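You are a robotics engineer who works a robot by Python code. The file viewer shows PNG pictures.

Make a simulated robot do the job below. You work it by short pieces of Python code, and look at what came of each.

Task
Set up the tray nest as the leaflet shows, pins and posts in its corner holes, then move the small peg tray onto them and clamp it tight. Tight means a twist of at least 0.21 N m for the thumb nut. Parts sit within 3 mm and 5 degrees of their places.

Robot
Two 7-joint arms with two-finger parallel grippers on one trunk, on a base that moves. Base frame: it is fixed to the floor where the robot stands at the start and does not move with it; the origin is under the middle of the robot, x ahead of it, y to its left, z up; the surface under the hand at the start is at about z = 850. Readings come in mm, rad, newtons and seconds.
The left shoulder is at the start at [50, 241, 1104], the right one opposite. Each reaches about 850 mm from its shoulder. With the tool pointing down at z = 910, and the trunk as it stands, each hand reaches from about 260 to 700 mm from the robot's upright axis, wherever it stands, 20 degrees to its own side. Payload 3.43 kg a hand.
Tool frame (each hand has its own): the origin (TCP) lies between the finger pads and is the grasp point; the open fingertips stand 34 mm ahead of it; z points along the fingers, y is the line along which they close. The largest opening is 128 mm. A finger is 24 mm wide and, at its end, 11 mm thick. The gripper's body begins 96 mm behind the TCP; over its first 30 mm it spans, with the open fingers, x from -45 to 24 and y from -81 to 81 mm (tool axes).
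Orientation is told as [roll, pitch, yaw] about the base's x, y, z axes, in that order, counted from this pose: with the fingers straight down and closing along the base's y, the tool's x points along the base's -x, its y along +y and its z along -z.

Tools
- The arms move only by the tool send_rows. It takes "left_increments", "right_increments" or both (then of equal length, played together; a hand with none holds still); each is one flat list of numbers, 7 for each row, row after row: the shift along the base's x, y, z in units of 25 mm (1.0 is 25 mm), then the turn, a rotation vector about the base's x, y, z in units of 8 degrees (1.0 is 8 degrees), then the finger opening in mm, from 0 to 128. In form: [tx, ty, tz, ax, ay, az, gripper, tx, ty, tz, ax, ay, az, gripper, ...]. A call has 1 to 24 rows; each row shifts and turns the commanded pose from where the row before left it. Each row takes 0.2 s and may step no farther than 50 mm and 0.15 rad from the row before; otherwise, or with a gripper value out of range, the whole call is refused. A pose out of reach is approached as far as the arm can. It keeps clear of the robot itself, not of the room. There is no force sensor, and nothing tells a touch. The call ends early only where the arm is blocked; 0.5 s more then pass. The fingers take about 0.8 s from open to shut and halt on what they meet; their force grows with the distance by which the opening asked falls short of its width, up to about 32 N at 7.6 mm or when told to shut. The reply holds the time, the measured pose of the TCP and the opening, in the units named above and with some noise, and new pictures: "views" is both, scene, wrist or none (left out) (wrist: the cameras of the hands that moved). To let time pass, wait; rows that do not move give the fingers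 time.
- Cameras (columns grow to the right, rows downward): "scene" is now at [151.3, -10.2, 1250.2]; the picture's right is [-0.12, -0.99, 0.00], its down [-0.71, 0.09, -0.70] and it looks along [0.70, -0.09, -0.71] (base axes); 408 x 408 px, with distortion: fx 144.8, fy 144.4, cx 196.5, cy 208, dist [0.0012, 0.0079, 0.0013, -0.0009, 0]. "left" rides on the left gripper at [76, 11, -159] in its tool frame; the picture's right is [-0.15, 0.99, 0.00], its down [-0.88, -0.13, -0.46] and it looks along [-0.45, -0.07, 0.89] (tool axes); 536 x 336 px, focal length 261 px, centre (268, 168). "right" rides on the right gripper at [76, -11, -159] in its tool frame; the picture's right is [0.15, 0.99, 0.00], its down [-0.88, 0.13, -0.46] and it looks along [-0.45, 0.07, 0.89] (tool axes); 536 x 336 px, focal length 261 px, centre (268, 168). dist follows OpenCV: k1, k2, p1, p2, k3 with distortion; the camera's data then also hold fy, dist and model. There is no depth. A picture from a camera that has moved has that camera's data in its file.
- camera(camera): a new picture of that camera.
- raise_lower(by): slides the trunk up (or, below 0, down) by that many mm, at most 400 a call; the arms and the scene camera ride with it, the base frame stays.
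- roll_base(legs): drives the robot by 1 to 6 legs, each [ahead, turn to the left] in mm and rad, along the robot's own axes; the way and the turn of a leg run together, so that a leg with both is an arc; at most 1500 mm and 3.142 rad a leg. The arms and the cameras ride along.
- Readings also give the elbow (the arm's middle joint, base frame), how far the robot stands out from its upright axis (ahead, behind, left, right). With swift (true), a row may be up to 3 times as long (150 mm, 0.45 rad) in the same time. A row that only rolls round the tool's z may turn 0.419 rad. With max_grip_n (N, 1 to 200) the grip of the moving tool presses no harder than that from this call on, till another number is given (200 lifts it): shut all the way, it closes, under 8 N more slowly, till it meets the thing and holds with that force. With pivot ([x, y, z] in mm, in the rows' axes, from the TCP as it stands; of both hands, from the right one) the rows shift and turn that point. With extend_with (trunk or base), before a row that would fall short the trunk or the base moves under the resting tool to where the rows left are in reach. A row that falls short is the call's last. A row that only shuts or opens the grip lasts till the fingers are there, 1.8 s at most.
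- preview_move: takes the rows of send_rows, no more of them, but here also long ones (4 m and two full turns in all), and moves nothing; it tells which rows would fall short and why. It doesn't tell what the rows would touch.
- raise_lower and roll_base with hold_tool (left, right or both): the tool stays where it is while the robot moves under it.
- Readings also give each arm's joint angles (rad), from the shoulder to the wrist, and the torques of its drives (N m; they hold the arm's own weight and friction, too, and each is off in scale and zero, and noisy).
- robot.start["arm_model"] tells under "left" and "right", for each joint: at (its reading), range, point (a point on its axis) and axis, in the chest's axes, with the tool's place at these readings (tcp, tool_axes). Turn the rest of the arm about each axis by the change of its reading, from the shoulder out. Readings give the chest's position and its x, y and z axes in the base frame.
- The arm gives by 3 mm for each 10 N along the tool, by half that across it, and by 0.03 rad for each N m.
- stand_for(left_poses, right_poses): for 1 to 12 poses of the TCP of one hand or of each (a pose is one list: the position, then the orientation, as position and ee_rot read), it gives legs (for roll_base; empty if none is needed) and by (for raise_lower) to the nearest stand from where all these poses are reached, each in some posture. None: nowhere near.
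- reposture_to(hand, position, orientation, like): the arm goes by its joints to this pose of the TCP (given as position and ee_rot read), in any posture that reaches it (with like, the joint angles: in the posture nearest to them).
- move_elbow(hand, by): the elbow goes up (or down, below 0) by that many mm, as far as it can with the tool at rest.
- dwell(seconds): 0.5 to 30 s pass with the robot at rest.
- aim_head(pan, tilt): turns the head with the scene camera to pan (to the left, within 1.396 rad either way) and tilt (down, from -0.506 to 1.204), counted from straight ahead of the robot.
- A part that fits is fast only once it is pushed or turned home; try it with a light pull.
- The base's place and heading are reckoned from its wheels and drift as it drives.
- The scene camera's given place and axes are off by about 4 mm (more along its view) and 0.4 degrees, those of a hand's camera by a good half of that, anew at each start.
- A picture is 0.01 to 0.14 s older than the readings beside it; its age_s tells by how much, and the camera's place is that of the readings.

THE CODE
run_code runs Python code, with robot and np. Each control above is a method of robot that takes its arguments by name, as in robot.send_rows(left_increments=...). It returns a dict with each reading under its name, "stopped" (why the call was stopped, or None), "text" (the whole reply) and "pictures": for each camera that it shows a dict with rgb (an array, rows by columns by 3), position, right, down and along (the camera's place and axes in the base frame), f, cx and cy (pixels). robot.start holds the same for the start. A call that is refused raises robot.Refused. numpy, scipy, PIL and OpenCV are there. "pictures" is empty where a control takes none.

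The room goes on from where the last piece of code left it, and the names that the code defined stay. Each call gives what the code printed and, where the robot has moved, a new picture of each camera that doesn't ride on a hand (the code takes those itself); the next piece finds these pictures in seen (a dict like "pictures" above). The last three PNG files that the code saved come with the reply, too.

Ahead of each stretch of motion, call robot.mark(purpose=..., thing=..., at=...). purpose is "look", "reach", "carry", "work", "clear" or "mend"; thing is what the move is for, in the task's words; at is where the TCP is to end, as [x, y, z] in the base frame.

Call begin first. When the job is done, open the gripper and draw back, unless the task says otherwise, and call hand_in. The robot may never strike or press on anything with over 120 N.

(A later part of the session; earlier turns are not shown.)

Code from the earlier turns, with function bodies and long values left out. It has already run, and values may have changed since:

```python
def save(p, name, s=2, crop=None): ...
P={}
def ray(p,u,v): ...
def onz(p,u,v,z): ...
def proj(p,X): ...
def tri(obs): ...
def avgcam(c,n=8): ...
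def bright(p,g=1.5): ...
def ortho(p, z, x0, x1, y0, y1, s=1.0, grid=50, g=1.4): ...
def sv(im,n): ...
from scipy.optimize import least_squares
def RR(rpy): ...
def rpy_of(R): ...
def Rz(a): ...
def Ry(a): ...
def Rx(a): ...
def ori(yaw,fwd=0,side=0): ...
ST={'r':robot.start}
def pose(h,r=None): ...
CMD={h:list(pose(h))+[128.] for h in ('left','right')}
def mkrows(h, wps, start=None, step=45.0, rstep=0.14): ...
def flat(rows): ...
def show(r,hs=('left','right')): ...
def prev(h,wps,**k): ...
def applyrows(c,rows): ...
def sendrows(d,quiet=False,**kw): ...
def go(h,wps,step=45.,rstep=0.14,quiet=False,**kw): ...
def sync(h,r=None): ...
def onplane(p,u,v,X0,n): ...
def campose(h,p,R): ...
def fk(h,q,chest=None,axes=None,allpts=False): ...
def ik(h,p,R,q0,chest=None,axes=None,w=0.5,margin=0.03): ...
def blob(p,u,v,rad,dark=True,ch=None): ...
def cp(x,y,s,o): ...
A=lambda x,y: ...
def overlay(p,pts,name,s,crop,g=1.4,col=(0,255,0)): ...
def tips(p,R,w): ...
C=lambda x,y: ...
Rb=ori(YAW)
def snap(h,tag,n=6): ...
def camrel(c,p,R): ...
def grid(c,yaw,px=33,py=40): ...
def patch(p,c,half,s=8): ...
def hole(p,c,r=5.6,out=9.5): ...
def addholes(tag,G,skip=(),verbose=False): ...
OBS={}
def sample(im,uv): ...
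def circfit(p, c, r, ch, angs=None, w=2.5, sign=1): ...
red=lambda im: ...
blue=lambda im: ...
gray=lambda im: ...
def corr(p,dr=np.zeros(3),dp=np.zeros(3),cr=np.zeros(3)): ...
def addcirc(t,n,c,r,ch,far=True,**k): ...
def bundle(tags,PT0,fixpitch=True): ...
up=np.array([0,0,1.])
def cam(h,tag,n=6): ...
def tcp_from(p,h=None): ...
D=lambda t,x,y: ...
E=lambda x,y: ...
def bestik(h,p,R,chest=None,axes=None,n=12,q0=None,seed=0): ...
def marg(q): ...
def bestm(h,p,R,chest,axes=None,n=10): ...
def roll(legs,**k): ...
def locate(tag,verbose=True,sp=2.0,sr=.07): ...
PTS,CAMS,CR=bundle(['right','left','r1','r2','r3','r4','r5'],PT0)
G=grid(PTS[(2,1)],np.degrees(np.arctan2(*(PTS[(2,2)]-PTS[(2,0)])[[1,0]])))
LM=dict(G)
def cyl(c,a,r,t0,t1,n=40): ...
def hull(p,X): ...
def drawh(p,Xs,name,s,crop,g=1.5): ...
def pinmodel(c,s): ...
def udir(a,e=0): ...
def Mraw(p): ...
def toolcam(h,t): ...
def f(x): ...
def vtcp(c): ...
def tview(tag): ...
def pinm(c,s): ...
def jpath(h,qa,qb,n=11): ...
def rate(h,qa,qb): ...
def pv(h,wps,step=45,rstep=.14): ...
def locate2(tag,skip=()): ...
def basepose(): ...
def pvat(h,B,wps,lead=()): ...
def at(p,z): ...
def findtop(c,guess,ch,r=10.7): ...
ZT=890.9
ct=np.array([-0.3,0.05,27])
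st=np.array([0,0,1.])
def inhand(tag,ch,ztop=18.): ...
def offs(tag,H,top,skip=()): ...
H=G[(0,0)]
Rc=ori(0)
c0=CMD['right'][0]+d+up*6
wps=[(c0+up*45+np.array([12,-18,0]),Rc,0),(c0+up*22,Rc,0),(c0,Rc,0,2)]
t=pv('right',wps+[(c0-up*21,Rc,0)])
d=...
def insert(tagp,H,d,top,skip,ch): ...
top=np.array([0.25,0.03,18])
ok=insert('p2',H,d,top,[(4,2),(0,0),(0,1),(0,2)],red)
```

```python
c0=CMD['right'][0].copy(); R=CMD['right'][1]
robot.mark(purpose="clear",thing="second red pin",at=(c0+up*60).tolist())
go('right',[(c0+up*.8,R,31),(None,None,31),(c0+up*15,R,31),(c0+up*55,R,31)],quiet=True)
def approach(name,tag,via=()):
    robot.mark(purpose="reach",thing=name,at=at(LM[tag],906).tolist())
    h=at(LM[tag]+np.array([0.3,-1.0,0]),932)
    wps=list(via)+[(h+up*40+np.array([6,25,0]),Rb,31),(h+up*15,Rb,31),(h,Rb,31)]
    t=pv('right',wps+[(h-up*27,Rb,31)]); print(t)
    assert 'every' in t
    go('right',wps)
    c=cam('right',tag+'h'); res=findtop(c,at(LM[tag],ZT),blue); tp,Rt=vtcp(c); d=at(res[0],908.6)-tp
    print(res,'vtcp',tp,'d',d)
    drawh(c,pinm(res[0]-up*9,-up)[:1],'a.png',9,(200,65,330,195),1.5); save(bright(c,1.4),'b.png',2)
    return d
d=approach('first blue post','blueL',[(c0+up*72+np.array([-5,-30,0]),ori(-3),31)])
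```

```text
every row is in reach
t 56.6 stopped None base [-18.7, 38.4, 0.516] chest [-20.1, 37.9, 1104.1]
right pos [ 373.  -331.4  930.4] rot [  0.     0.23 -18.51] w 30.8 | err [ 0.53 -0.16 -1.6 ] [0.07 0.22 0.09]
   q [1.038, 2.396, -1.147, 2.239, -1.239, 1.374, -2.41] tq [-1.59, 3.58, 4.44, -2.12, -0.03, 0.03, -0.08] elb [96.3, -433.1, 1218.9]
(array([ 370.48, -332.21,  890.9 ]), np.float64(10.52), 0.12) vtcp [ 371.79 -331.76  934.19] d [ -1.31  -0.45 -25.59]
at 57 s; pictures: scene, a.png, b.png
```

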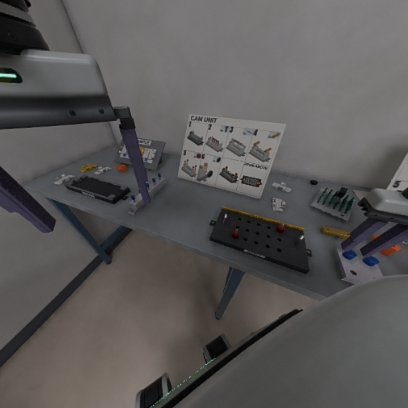

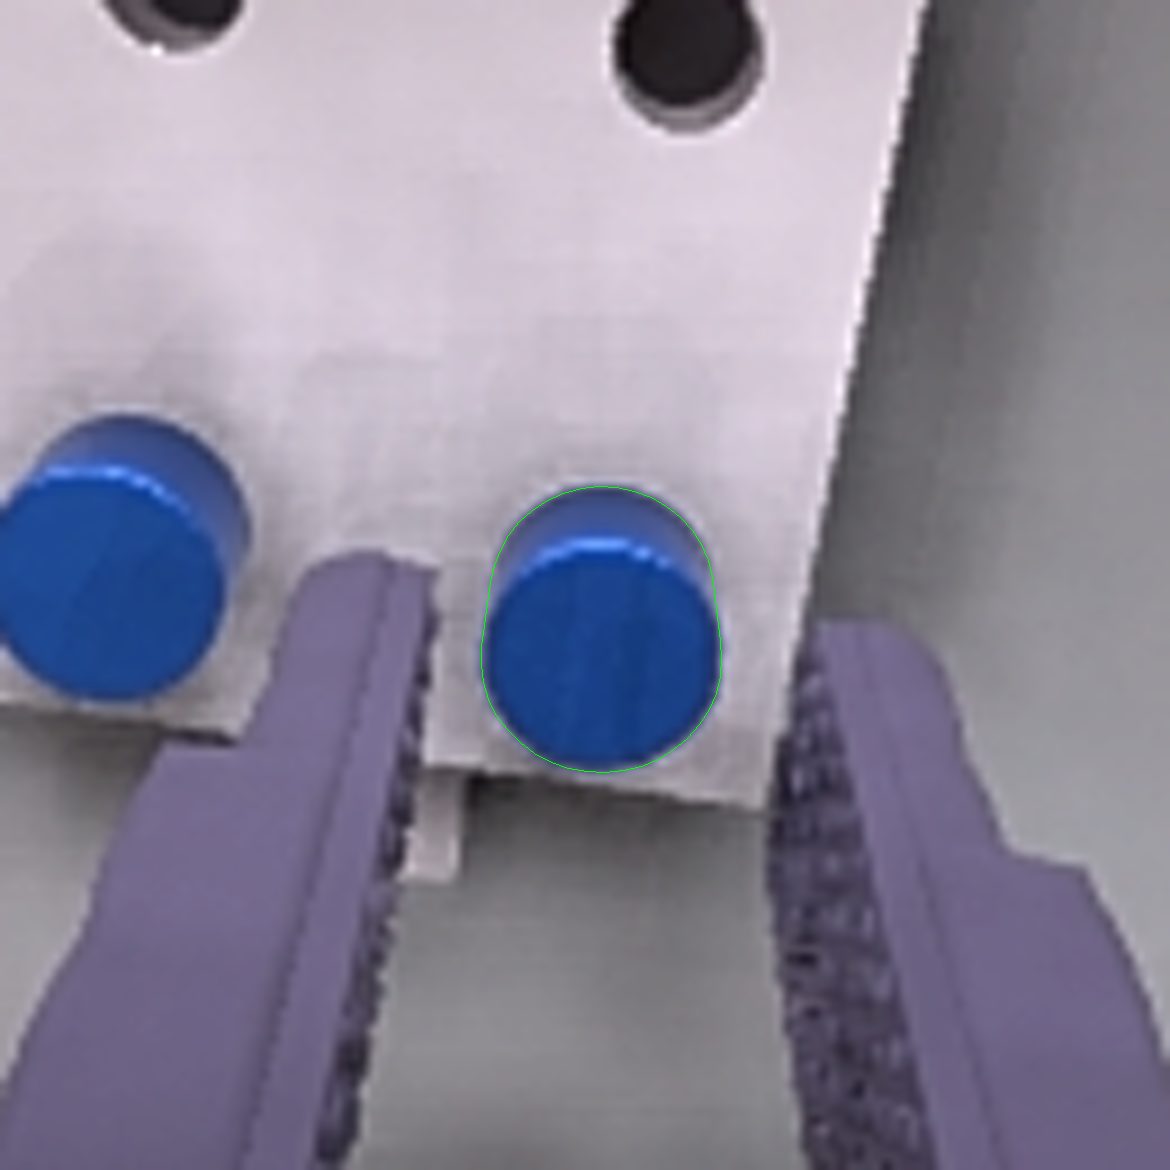

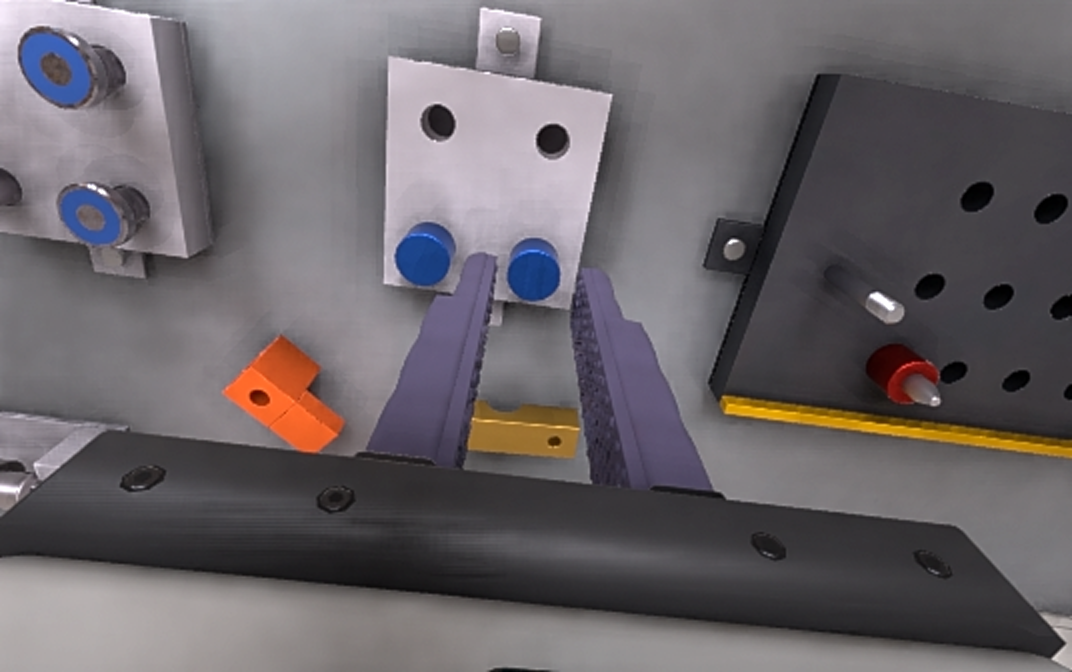

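```python
def pick(tag,d,name,H):
    c0=CMD['right'][0]+d
    go('right',[(c0+up*13,Rb,31),(c0,Rb,31,2)],quiet=True)
    c=cam('right',tag+'g'); tp,Rt=vtcp(c)
    t=findtop(tview(tag+'g'),np.array([0,0,18.]),blue)[0]; print('before closing',t,tp)
    c0=c0+Rb@np.array([t[0]*.5,t[1],0])
    go('right',[(c0,Rb,24),(c0,Rb,0),(c0,Rb,0)],quiet=True); print(ST['r']['right_width'])
    snap('right',tag+'c'); t0=inhand(tag+'c',blue)
    robot.mark(purpose="carry",thing=name,at=at(H,906).tolist())
    go('right',[(c0+up*8,Rb,0,3),(c0+up*20,Rb,0,4),(c0+up*45,Rb,0,2)],quiet=True)
    snap('right',tag+'l'); t1=inhand(tag+'l',blue); print(ST['r']['right_width'])
    assert ST['r']['right_width']>15 and np.linalg.norm(t1-t0)<1
    return t1
def carry(tag,H,top,skip,Rc=Rb):
    c0=CMD['right'][0].copy(); h=at(H,926.3)-np.array([0.2,1.5,0]); u=(h-c0); u[2]=0; u/=np.linalg.norm(u)
    wps=[(at(c0+u*25,982),Rb,0),(at(h-u*22,982),Rc,0),(h+up*25,Rc,0),(h,Rc,0,2)]
    t=pv('right',wps+[(h-up*21,Rc,0)]); print(t); assert 'every' in t
    go('right',wps,step=38)
    snap('right',tag+'o'); t=inhand(tag+'o',blue); d=offs(tag+'o',H,t,skip)
    save(bright(P[tag+'o'],1.5),'a.png',3); return d,t
H=G[(0,2)]
top=pick('blueL',d,'first blue post to the far-left corner hole',H)
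d,top=carry('blueL',H,top,[(4,2),(0,0),(0,2)],ori(-8))
```

```text
before closing [-0.13  0.1  18.  ] [ 370.5  -330.58  908.1 ]
20.8
in hand (array([-0.84,  0.  , 18.  ]), np.float64(10.47), 0.09)
in hand (array([-0.71, -0.02, 18.  ]), np.float64(10.43), 0.15)
20.8
every row is in reach
t 64.6 stopped None base [-18.7, 38.4, 0.516] chest [-20.3, 37.3, 1100.6]
right pos [494.8 -45.5 926.7] rot [-0.17  0.29 -7.96] w 20.8 | err [0.69 1.85 0.4 ] [-0.13  0.31  0.04]
   q [-0.56, 2.215, 0.482, 1.963, -1.117, 1.227, -1.845] tq [9.91, 4.2, 4.41, -2.81, 0.09, 0.1, -0.1] elb [364.8, -298.8, 1257.4]
in hand (array([-1.33,  0.06, 18.  ]), np.float64(10.51), 0.15)
locate blueLo 9 [ 2.07 -0.59 -1.33  0.01  0.01  0.19] rms 0.76
vtcp [495.27 -45.24 928.16] cmd [494.11 -47.35 926.3 ] d [-2.16 -0.32 -5.3 ] tilt [-0.15 -0.2 ]
at 65 s; pictures: scene, a.png
```

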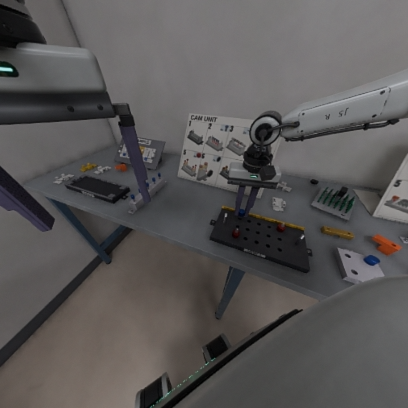

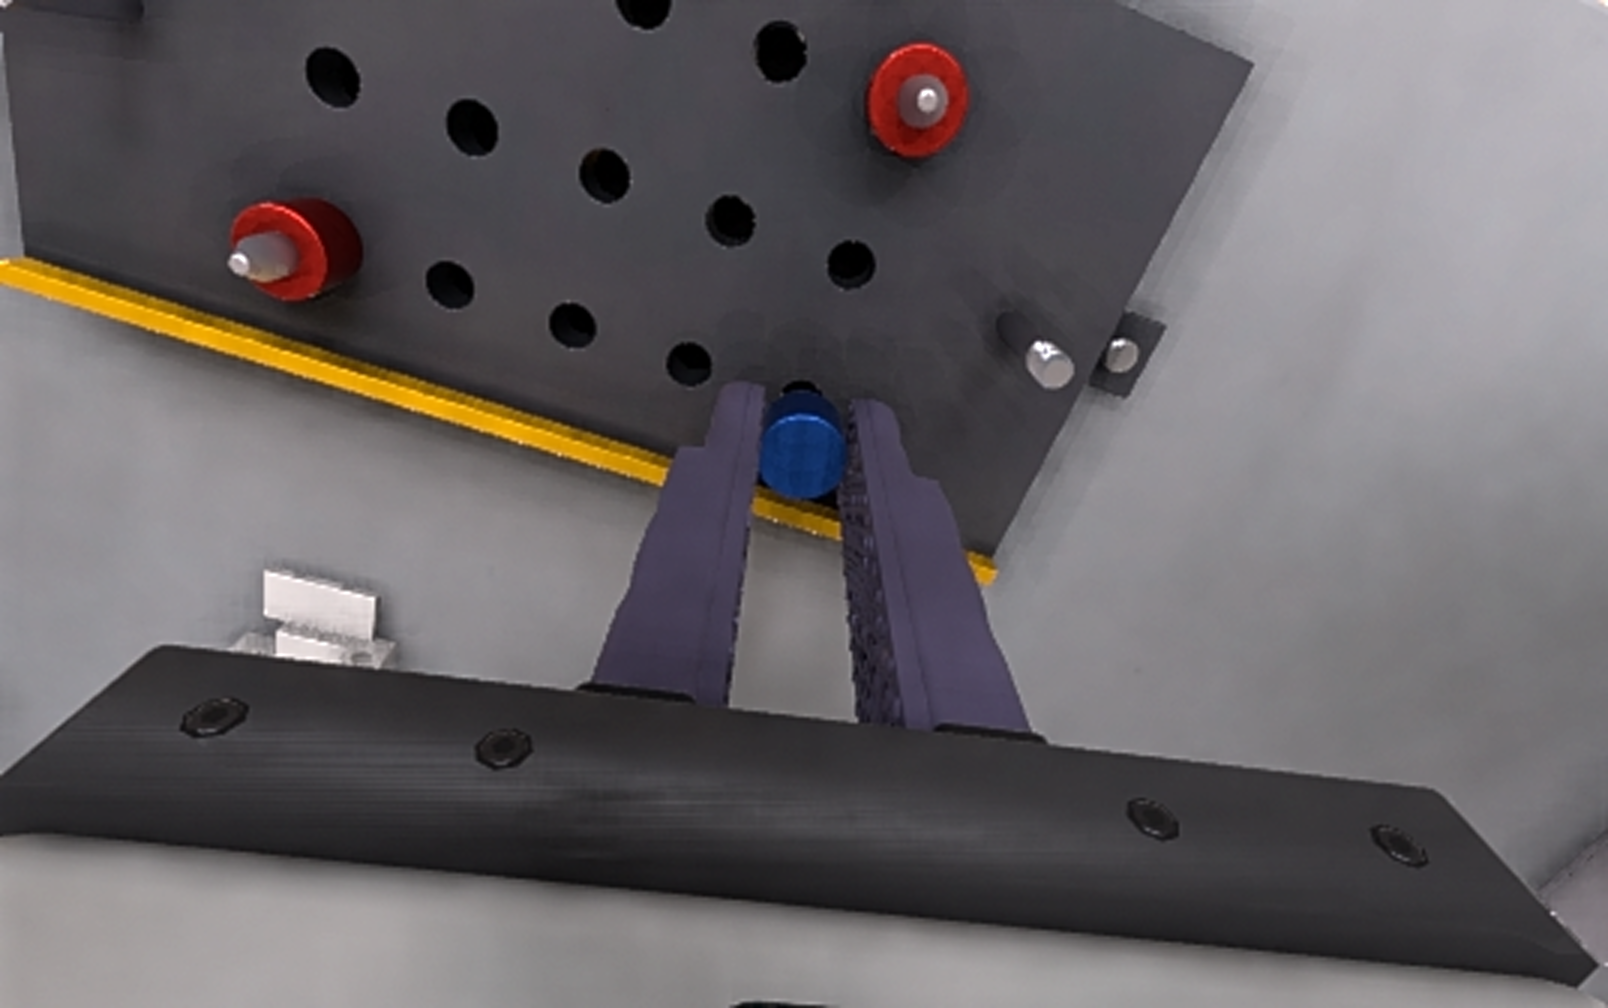

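```python
d[0]+=0.3; top=np.array([-1.05,0.03,18])
ok=insert('b1',H,d,top,[(4,2),(0,0),(0,2)],blue)
sv(np.hstack([overlay(tview(t),[],None,6,(232,110,304,180),1.5) for t in ('blueLl','blueLo','b1a')+(('b1b',) if ok else ())]),'b.png')
```

```text
in hand (array([-1.14,  0.02, 18.  ]), np.float64(10.57), 0.1)
locate b1a 8 [0.73 0.29 0.18 0.01 0.01 0.23] rms 0.91
vtcp [493.59 -45.86 917.15] cmd [492.25 -47.67 915.  ] d [-0.37  0.31  5.71] tilt [ 0.05 -0.22]
t 66.6 stopped None base [-18.7, 38.4, 0.516] chest [-20.1, 37.4, 1100.7]
right pos [494.5 -46.7 905.6] rot [-0.17  0.   -8.02] w 20.8 | err [2.25 0.97 0.1 ] [-0.17  0.02 -0.02]
   q [-0.593, 2.213, 0.463, 1.986, -1.157, 1.175, -1.822] tq [8.55, 3.76, 3.91, -1.57, 0.73, 0.23, -0.11] elb [372.4, -297.4, 1249.2]
in hand (array([-1.14,  0.03, 18.  ]), np.float64(10.6), 0.11)
locate b1b 7 [ 2.16  1.49  1.74 -0.02  0.02  0.16] rms 0.68
vtcp [493.77 -45.93 908.04] cmd [492.25 -47.67 905.5 ] d [-0.51  0.36 14.83] tilt [-0.01 -0.2 ]
at 67 s; pictures: scene, b.png
```

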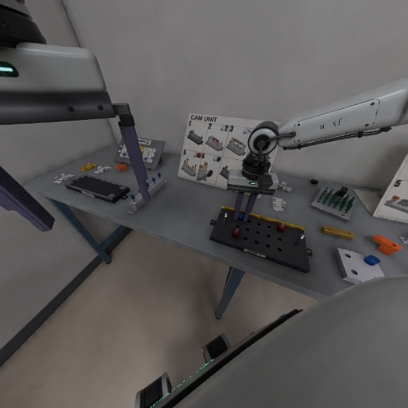

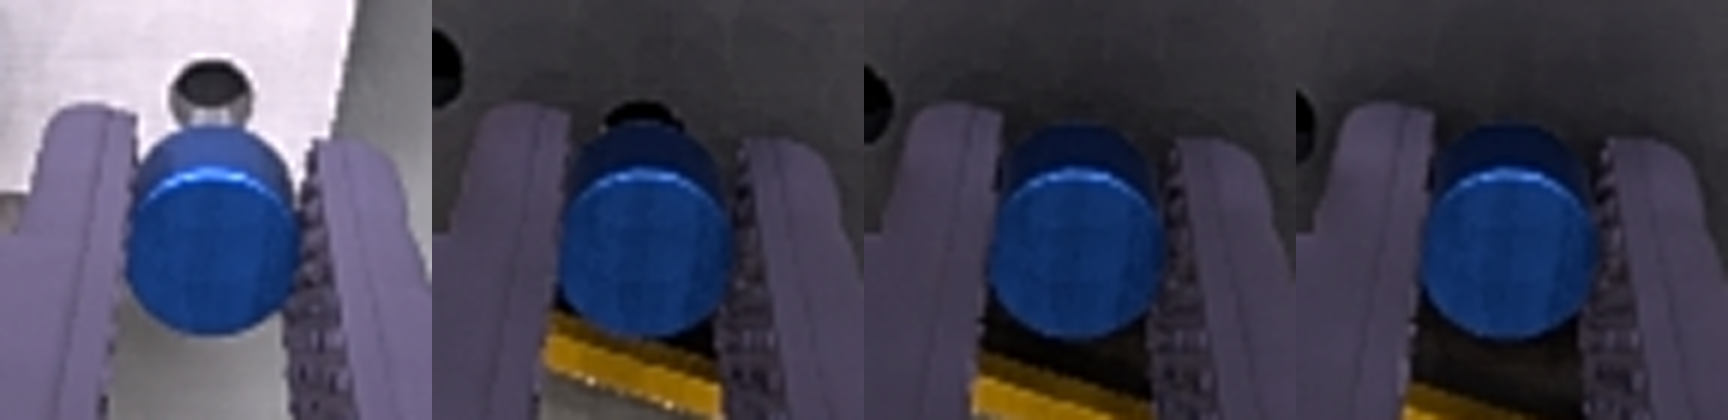

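```python
def locate(tag,verbose=True,sp=2.0,sr=np.array([.07,.07,.4])):
    h=P[tag]['hand']; ks=[k for k in OBS[tag] if k in LM]
    sg=np.array([.12 if isinstance(k,tuple) else .3 for k in ks])[:,None]
    def f(x):
        c=corr(P[tag],np.radians(x[3:]),x[:3],CR[h])
        return np.r_[((proj(c,[LM[k] for k in ks])-np.array([OBS[tag][k] for k in ks]))/sg).ravel(),x[:3]/sp,x[3:]/sr]
    s=least_squares(f,np.zeros(6),loss='soft_l1',f_scale=2)
    if verbose: print('locate',tag,len(ks),s.x,'rms',np.sqrt(np.mean(s.fun**2)).round(2))
    c=corr(P[tag],np.radians(s.x[3:]),s.x[:3],CR[h]); c['raw']=P[tag]; c['dp']=s.x[:3]
    return c
c0=CMD['right'][0].copy(); R=CMD['right'][1]
robot.mark(purpose="clear",thing="first blue post",at=(c0+up*60).tolist())
go('right',[(c0+up*.6,R,31),(None,None,31),(c0+up*15,R,31),(c0+up*50,R,31)],quiet=True)
d=approach('second blue post','blueR',[(c0+up*72+np.array([-12,-30,0]),ori(-10),31)])
```

```text
every row is in reach
t 70.9 stopped None base [-18.7, 38.4, 0.516] chest [-20.3, 37.4, 1100.9]
right pos [ 357.8 -372.8  931.7] rot [ -0.11   0.06 -18.28] w 30.7 | err [-0.29  1.3  -0.3 ] [-0.09  0.09  0.32]
   q [1.243, 2.442, -1.253, 2.173, -1.309, 1.515, -2.541] tq [-2.84, 2.37, 4.52, -1.77, -0.02, -0.04, -0.07] elb [65.7, -437.9, 1181.6]
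(array([ 356.49, -373.24,  890.9 ]), np.float64(10.52), 0.1) vtcp [ 357.68 -373.17  933.85] d [ -1.19  -0.07 -25.25]
at 71 s; pictures: scene, a.png, b.png
```

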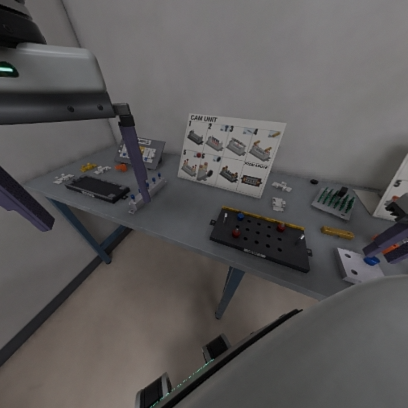

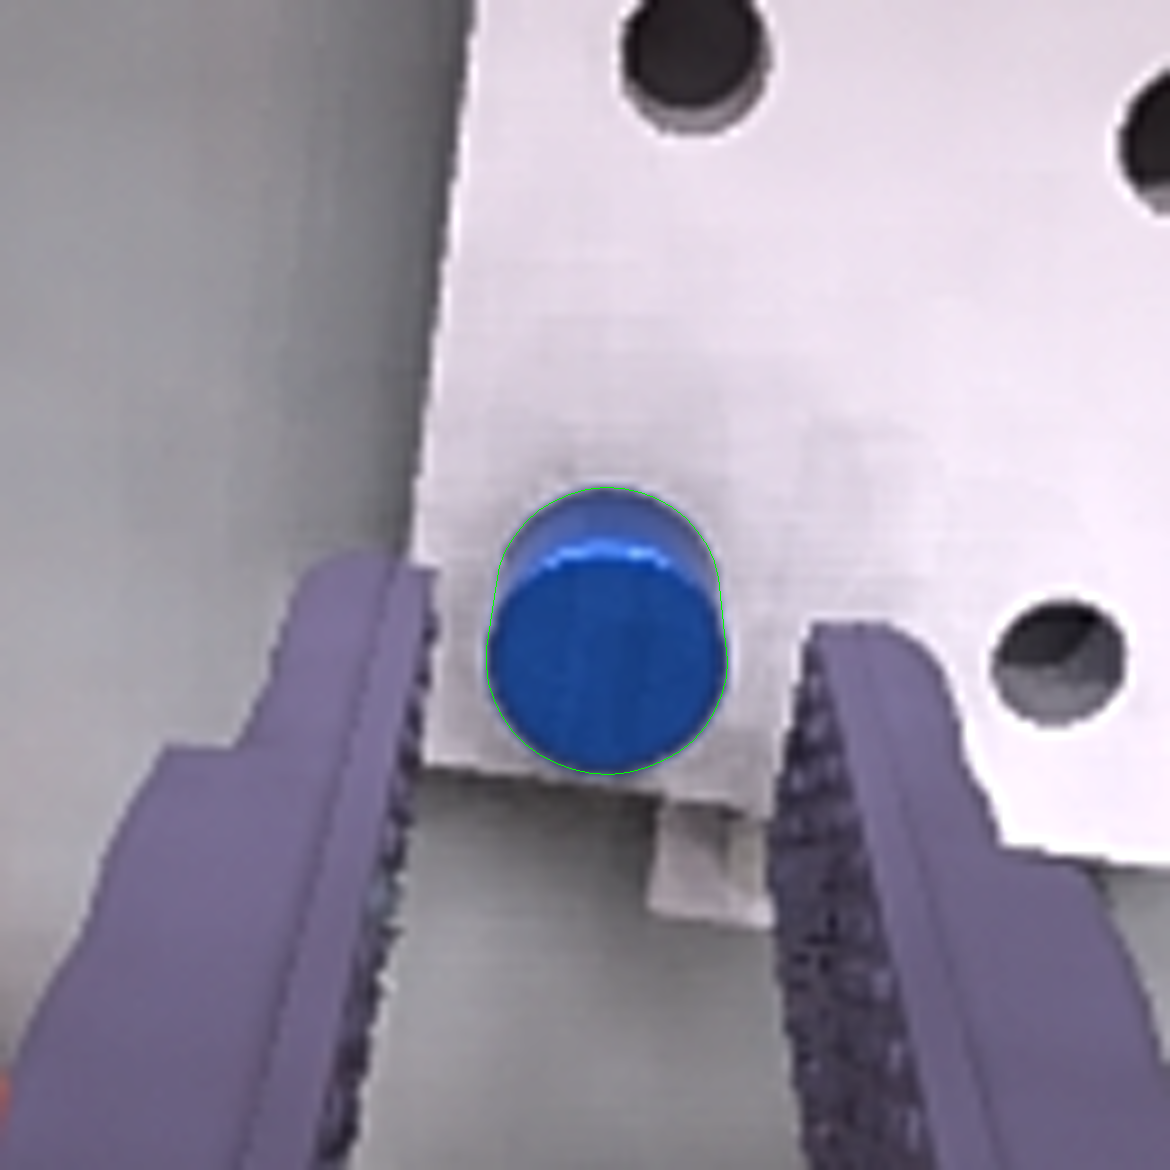

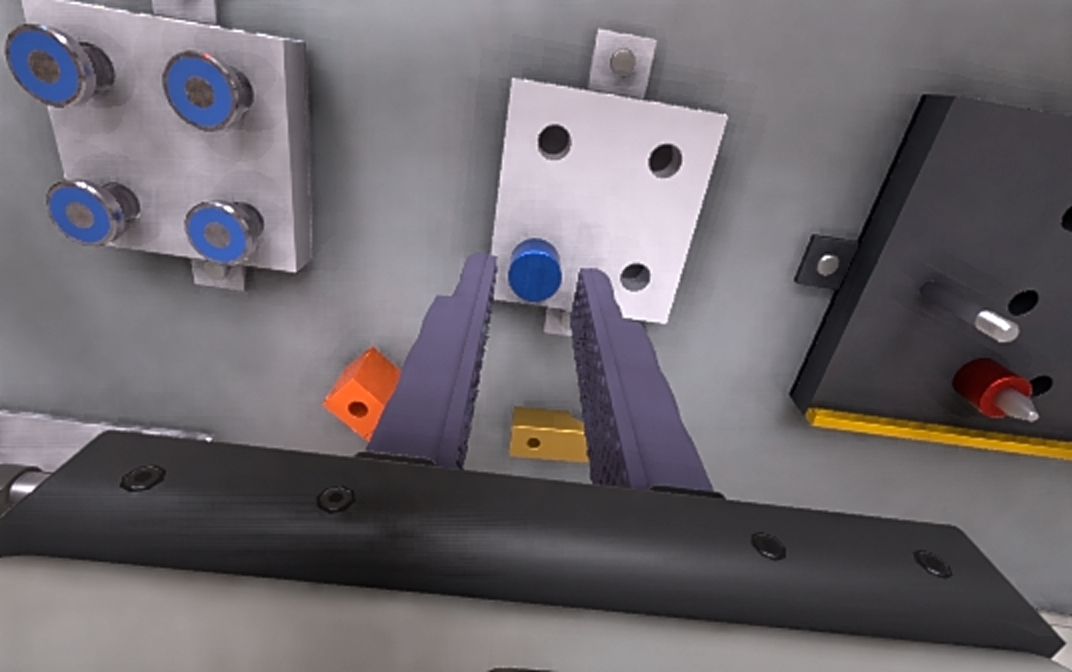

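```python
H=G[(4,0)]
top=pick('blueR',d,'second blue post to the near-right corner hole',H)
d,top=carry('blueR',H,top,[(4,2),(0,0),(0,2),(4,0),(4,1)],ori(-18.6))
```

```text
before closing [ 0.04  0.9  18.  ] [ 356.5  -373.71  909.42]
20.5
in hand (array([-0.78, -0.  , 18.  ]), np.float64(10.41), 0.11)
in hand (array([-0.5 , -0.04, 18.  ]), np.float64(10.48), 0.15)
20.5
every row is in reach
t 78.4 stopped None base [-18.7, 38.4, 0.516] chest [-20.5, 38.0, 1102.8]
right pos [ 376.2 -146.1  926.2] rot [ -0.23  -0.06 -18.28] w 20.5 | err [ 0.09  0.76 -0.1 ] [-0.24  0.02  0.32]
   q [0.738, 1.805, -0.557, 2.466, -1.311, 1.56, -1.553] tq [3.46, 4.39, 4.15, -1.89, 0.04, 0.09, -0.07] elb [268.3, -426.8, 1157.9]
in hand (array([-0.97, -0.03, 18.  ]), np.float64(10.39), 0.12)
locate blueRo 5 [ 1.89  0.42 -0.29  0.01 -0.    0.09] rms 0.3
vtcp [ 375.76 -144.97  928.01] cmd [ 376.11 -146.86  926.3 ] d [-0.33  0.18 -5.15] tilt [-0.05 -0.27]
at 78 s; pictures: scene, a.png
```

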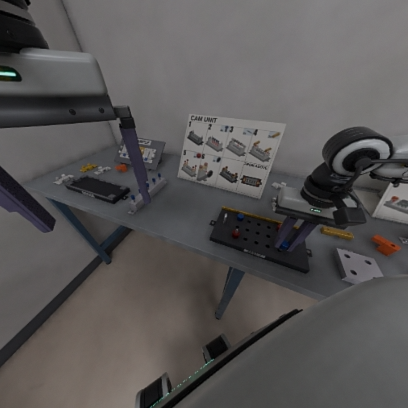

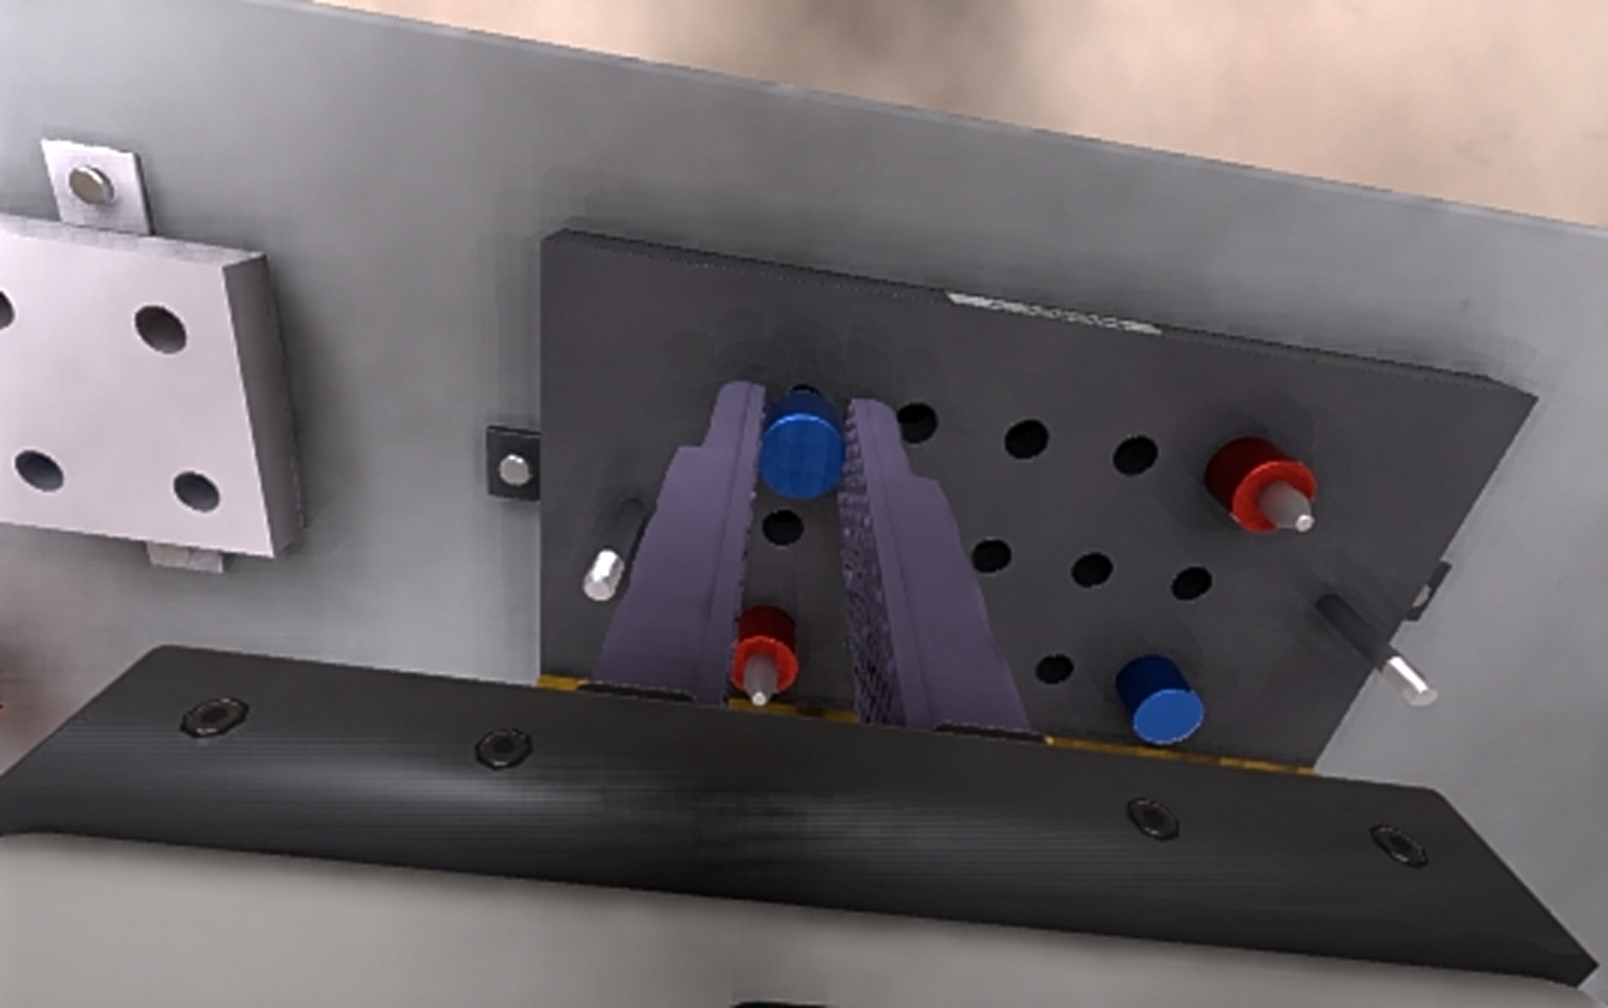

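```python
ok=insert('b2',H,d,top,[(4,2),(0,0),(0,2),(4,0)],blue)
save(bright(P['r6'],1.5),'a.png',9,(0,120,160,215))
save(bright(P['r21'],1.5),'b.png',7,(0,70,120,245))
P['s5']=avgcam('scene')
```

```text
in hand (array([-1.04, -0.03, 18.  ]), np.float64(10.42), 0.15)
locate b2a 6 [ 1.27  1.04 -0.12 -0.   -0.    0.26] rms 0.3
vtcp [ 375.93 -145.46  917.64] cmd [ 375.79 -146.68  915.15] d [-0.49  0.56  5.22] tilt [-0.06 -0.16]
t 80.5 stopped None base [-18.7, 38.4, 0.516] chest [-20.6, 38.4, 1102.9]
right pos [ 375.2 -145.8  906.3] rot [  0.    -0.06 -18.39] w 20.5 | err [-0.59  0.88  0.65] [-0.02 -0.05  0.21]
   q [0.712, 1.822, -0.623, 2.48, -1.372, 1.485, -1.559] tq [3.4, 5.03, 3.51, -1.52, -0.15, 0.49, -0.06] elb [265.1, -425.0, 1161.0]
in hand (array([-1.08,  0.01, 18.  ]), np.float64(10.43), 0.12)
locate b2b 6 [ 1.11  0.93 -1.06  0.03  0.    0.15] rms 0.45
vtcp [ 376.13 -145.51  908.22] cmd [ 375.79 -146.68  905.65] d [-0.77  0.57 14.65] tilt [ 0.04 -0.1 ]
at 81 s; pictures: scene, a.png, b.png
```

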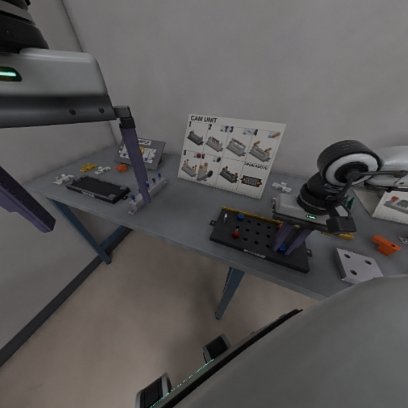

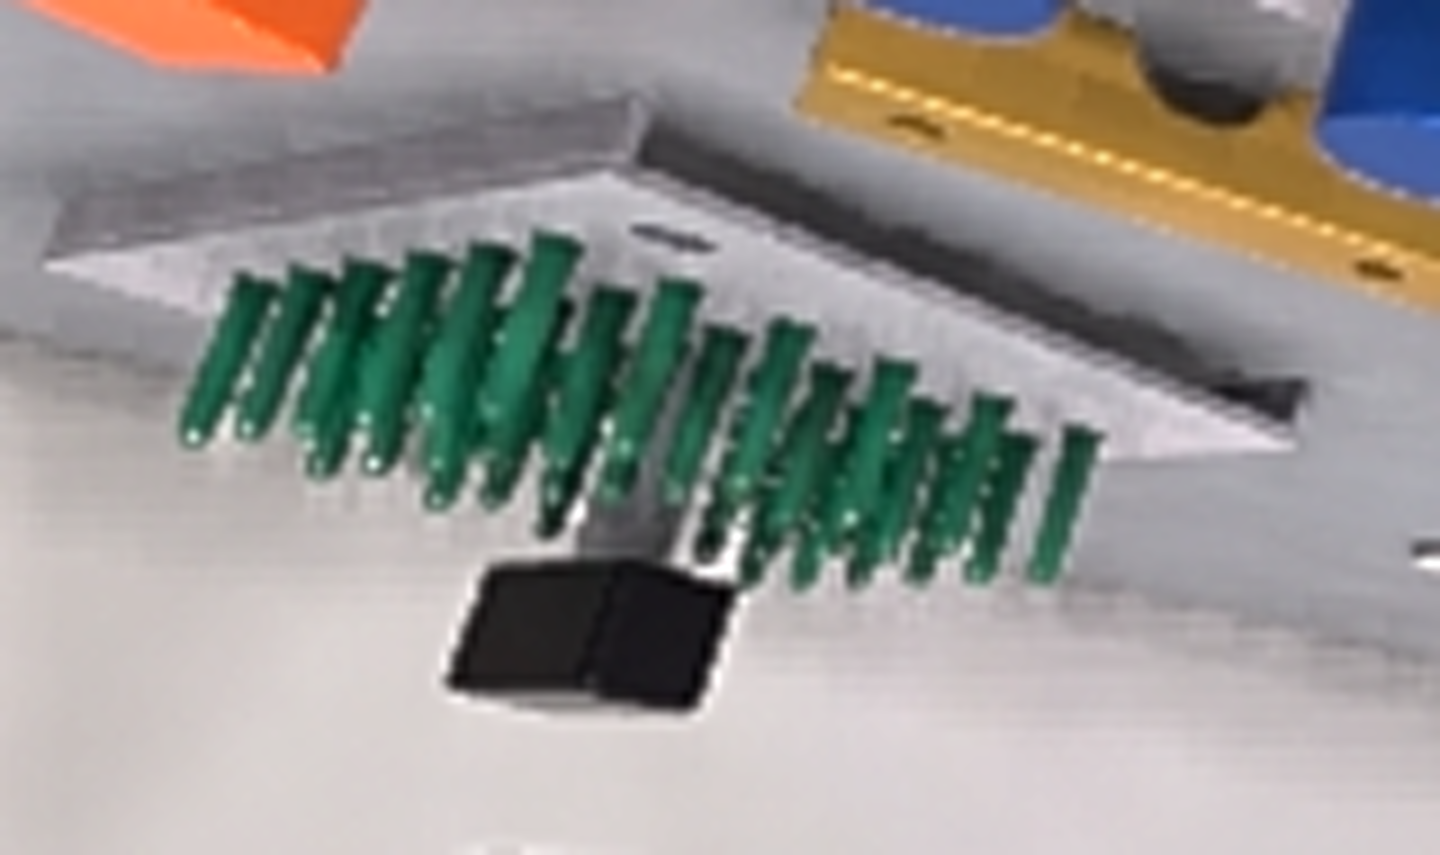

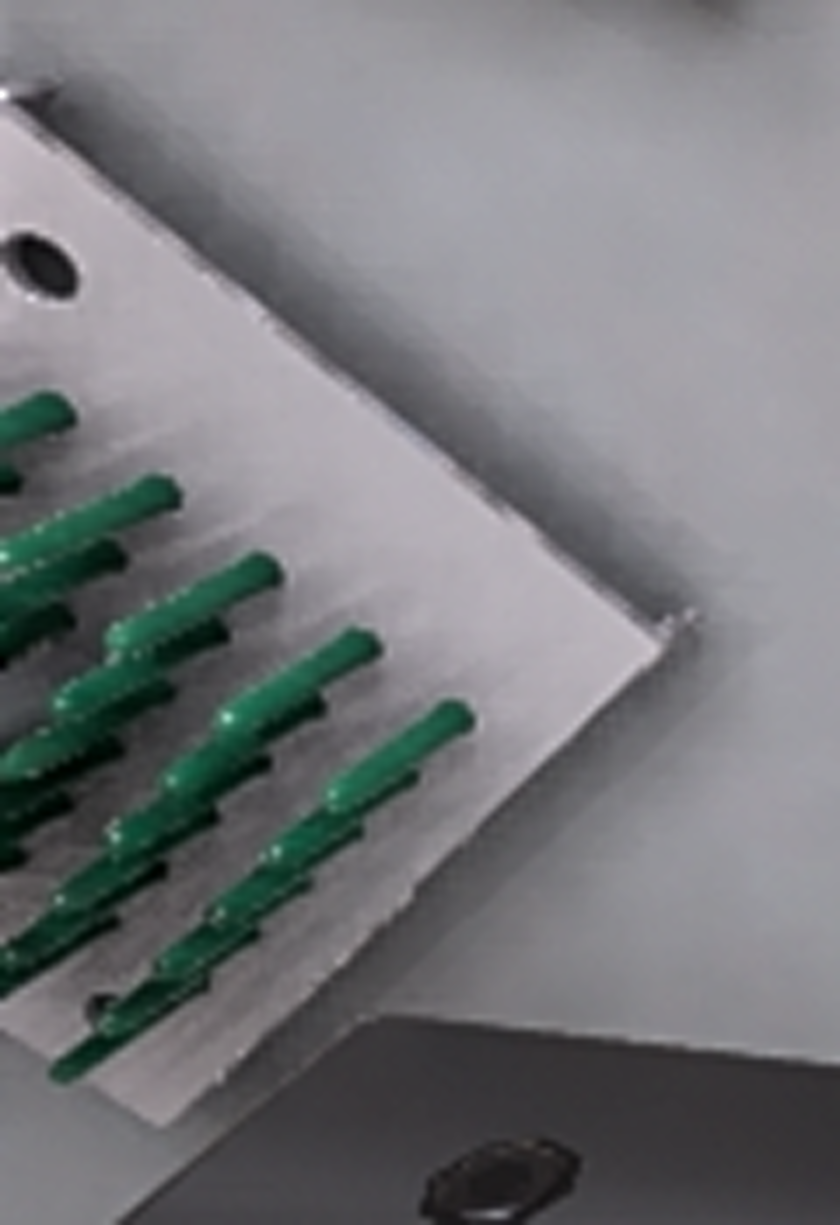

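```python
c6=corr(P['r6'],cr=CR['right']); c6['position']=c6['position']+np.array([1.4,-0.8,1.0])
A=lambda x,y:(CAMS['right'],*cp(x,y,8,(135,75)))
B=lambda x,y:(c6,*cp(x,y,9,(0,120)))
c21=locate2('r21',[(4,2)])
C=lambda x,y:(c21,*cp(x,y,7,(0,70)))
print('NR',tri([A(500,642),B(625,165)]))
print('NL',tri([A(826,938),B(1292,445),C(665,648)]))
print('FR',tri([A(85,1000),B(45,265)]))
print('hole',tri([A(507,732),B(672,238),C(42,266)]))
print('FL',onz(*C(163,1128),866))
print('handle top NR',tri([A(420,1052),B(590,695)]))
print('handle top NL',tri([A(478,1092),B(697,708)]))
print('handle top FR',tri([A(308,1130),B(445,685)]))
print('handle bot NR',tri([A(440,998),B(620,558)]))
print('skirt bottom',tri([B(1305,380),C(700,615)]))
print('peg tip',tri([A(675,1050),B(1043,583),C(330,805)]))
```

```text
locate r21 12 [ 0.93  0.16  0.24 -0.   -0.02  0.15] rms 0.39
NR (array([ 525.31, -439.22,  863.11]), [0.24, 0.24])
NL (array([ 601.54, -349.55,  865.22]), [1.01, 1.51, 0.77])
FR (array([ 650.51, -550.02,  865.77]), [0.5, 0.5])
hole (array([ 549.85, -437.01,  865.34]), [0.41, 0.6, 0.24])
FL [ 729.83 -459.9   866.  ]
handle top NR (array([ 607.05, -442.2 ,  928.41]), [0.63, 0.63])
handle top NL (array([ 618.36, -429.12,  926.72]), [1.44, 1.44])
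handle top FR (array([ 636.02, -470.05,  927.27]), [0.45, 0.45])
handle bot NR (array([ 606.6 , -443.89,  905.64]), [1.19, 1.19])
skirt bottom (array([ 602.12, -351.02,  852.43]), [0.84, 0.84])
peg tip (array([ 621.78, -385.29,  895.62]), [1.57, 1.13, 0.82])
at 81 s; pictures: none, as the robot has not moved
```

```python
c0=CMD['right'][0].copy(); R=CMD['right'][1]
robot.mark(purpose="clear",thing="second blue post",at=(c0+up*60).tolist())
go('right',[(c0+up*.6,R,31),(None,None,31),(c0+up*15,R,31),(c0+up*55,R,31)],quiet=True)
snap('right','r30')
TRAY=np.array([626.8,-449.7,0]); Rt0=ori(-41.1)
wps=[(c0+up*85+np.array([25,-25,0]),ori(-21),34),(at(TRAY+np.array([-20,22,0]),1000),ori(-39),34),(at(TRAY,975),Rt0,34)]
t=pv('right',wps+[(at(TRAY,935),Rt0,34)]); print(t); assert 'every' in t
robot.mark(purpose="reach",thing="peg tray's handle",at=at(TRAY,936).tolist())
go('right',wps)
c=cam('right','t1'); print(vtcp(c)[0]); save(bright(c,1.3),'a.png',3)
c30=locate2('r30',[(4,2),(0,0),(0,2),(4,0)])
drawh(c30,[cyl(G[k],up,10.9,0,18) for k in ((4,2),(0,0),(0,2),(4,0))],'b.png',5,(190,80,450,240),1.8)
```

```text
every row is in reach
t 85.2 stopped None base [-18.7, 38.4, 0.516] chest [-19.0, 37.5, 1101.0]
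right pos [ 625.2 -449.   975.7] rot [ -0.17   0.06 -41.08] w 33.7 | err [-1.6  0.7  0.7] [-0.09  0.16  0.02]
   q [-0.379, 1.904, 0.129, 0.764, -1.168, 1.616, -2.621] tq [6.7, 10.81, 3.2, -2.29, -0.04, -0.04, -0.06] elb [336.6, -372.6, 1190.1]
[ 624.36 -448.15  978.43]
locate r30 5 [ 1.05  0.01  0.   -0.01 -0.01  0.16] rms 0.3
at 85 s; pictures: scene, a.png, b.png
```

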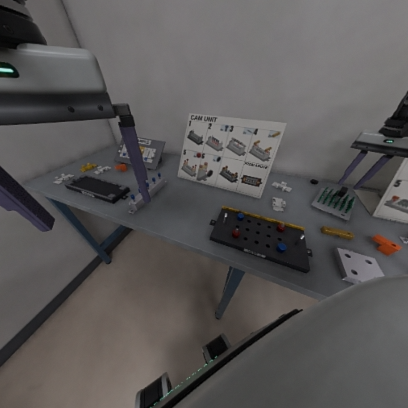

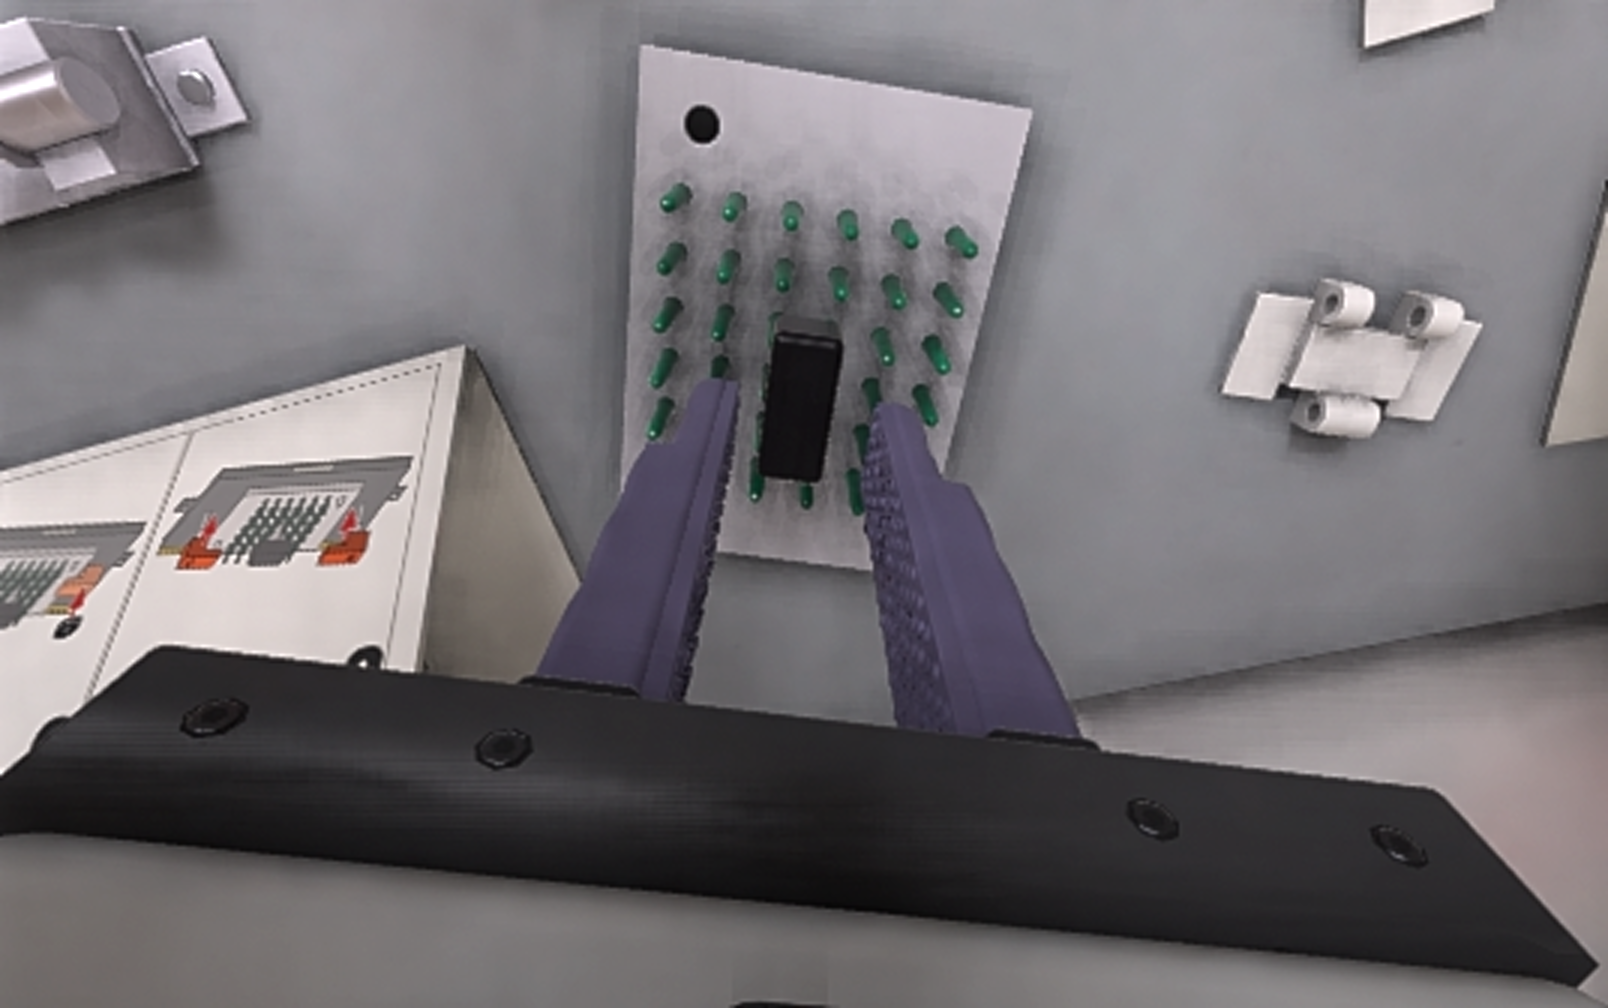

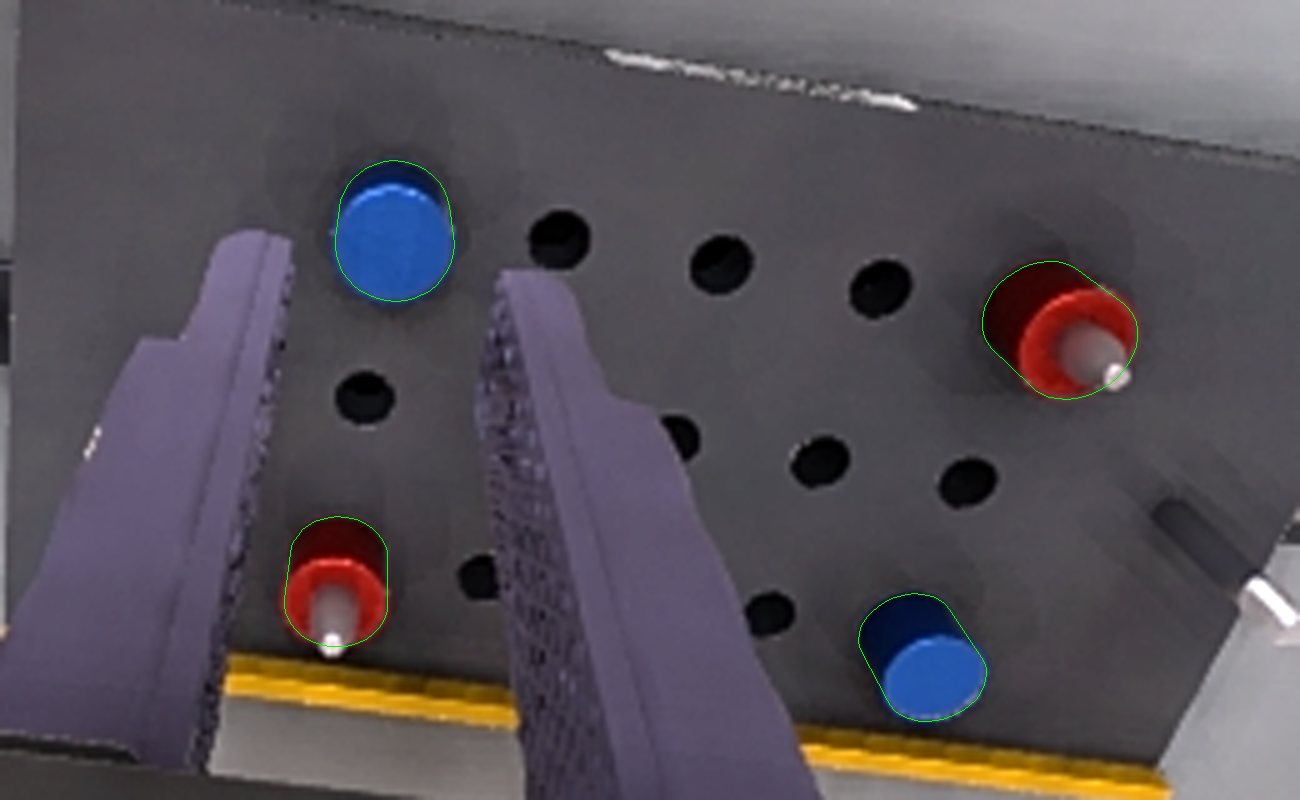

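```python
from scipy.ndimage import gaussian_filter1d
def edgepts(p,a,b,n,ch,w=3.,sign=0,N=30):
    # points of the strongest edge near segment a-b (3D), searched along n
    g=ch(p['rgb'].astype(float)); ts=np.linspace(0,1,N); rr=np.arange(-w,w,.05)
    W=a+np.outer(ts,b-a)[:,None,:]+rr[None,:,None]*n
    v=sample(g,proj(p,W.reshape(-1,3)).reshape(N,len(rr),2))
    dv=gaussian_filter1d(v,6,axis=1,order=1,mode='nearest'); dv=np.abs(dv) if sign==0 else -sign*dv
    i=dv.argmax(1); return W[np.arange(N),i]
def rectfit(p,c,yaw,a,b,segs,ch=gray,sign=1,w=3.,free=True):
    # segs: (side, t0, t1); side '+x','-x','+y','-y' in the rectangle's axes, t along the side in mm
    c=np.array(c,float)
    for it in range(2):
        ex=udir(yaw); ey=udir(yaw+90); E=[]
        for sd_,t0,t1 in segs:
            s=1 if sd_[0]=='+' else -1
            n,t,hh=(ex*s,ey,a) if sd_[1]=='x' else (ey*s,ex,b)
            E.append((sd_,edgepts(p,c+n*hh+t*t0,c+n*hh+t*t1,n,ch,w,sign)))
        def f(x):
            ex=udir(x[2]); ey=udir(x[2]+90); r=[]
            for sd_,Q in E:
                s=1 if sd_[0]=='+' else -1; D=Q-np.r_[x[:2],c[2]]
                r.append(s*D@ex-x[3] if sd_[1]=='x' else s*D@ey-x[4])
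            r.append((x[3:]-[a,b])*(.01 if free else 100)); return np.concatenate(r)
        so=least_squares(f,[c[0],c[1],yaw,a,b],loss='soft_l1',f_scale=.15)
        c[:2]=so.x[:2]; yaw=so.x[2]
        if free: a,b=so.x[3:]
    return c,round(yaw,2),round(a,2),round(b,2),round(float(np.median(np.abs(so.fun))),2)
c=corr(P['t1'],cr=CR['right'])
tr=rectfit(c,at(TRAY,865.3),-41.1,85,59,[('-x',-55,55),('+x',-25,25),('+y',-80,10),('-y',-80,25)],w=4); print(tr)
hh=hole(c,tr[0]-udir(tr[1])*66-udir(tr[1]+90)*40,5,8.5); print(hh, Rz(-tr[1])@(hh[0]-tr[0]))
hd=rectfit(c,at(tr[0],927.5),tr[1],20,8.3,[('+x',-6,6),('+y',-15,15),('-y',-15,15)],sign=-1,free=True); print(hd)
tp,Rt=vtcp(c); print(tp,np.degrees(rpy_of(Rt)))
```

```text
(array([ 624.41, -449.83,  865.3 ]), np.float64(-41.03), np.float64(85.48), np.float64(60.27), 0.13)
(array([ 547.8 , -436.54,  865.3 ]), np.float32(10.724178), np.float32(0.039067924), 0.05299046263098717) [-66.52 -40.27   0.  ]
(array([ 624.82, -450.84,  927.5 ]), np.float64(-40.95), np.float64(20.0), np.float64(10.05), 0.12)
[ 624.36 -448.15  978.43] [ -0.14   0.03 -40.96]
at 85 s; pictures: none, as the robot has not moved
```

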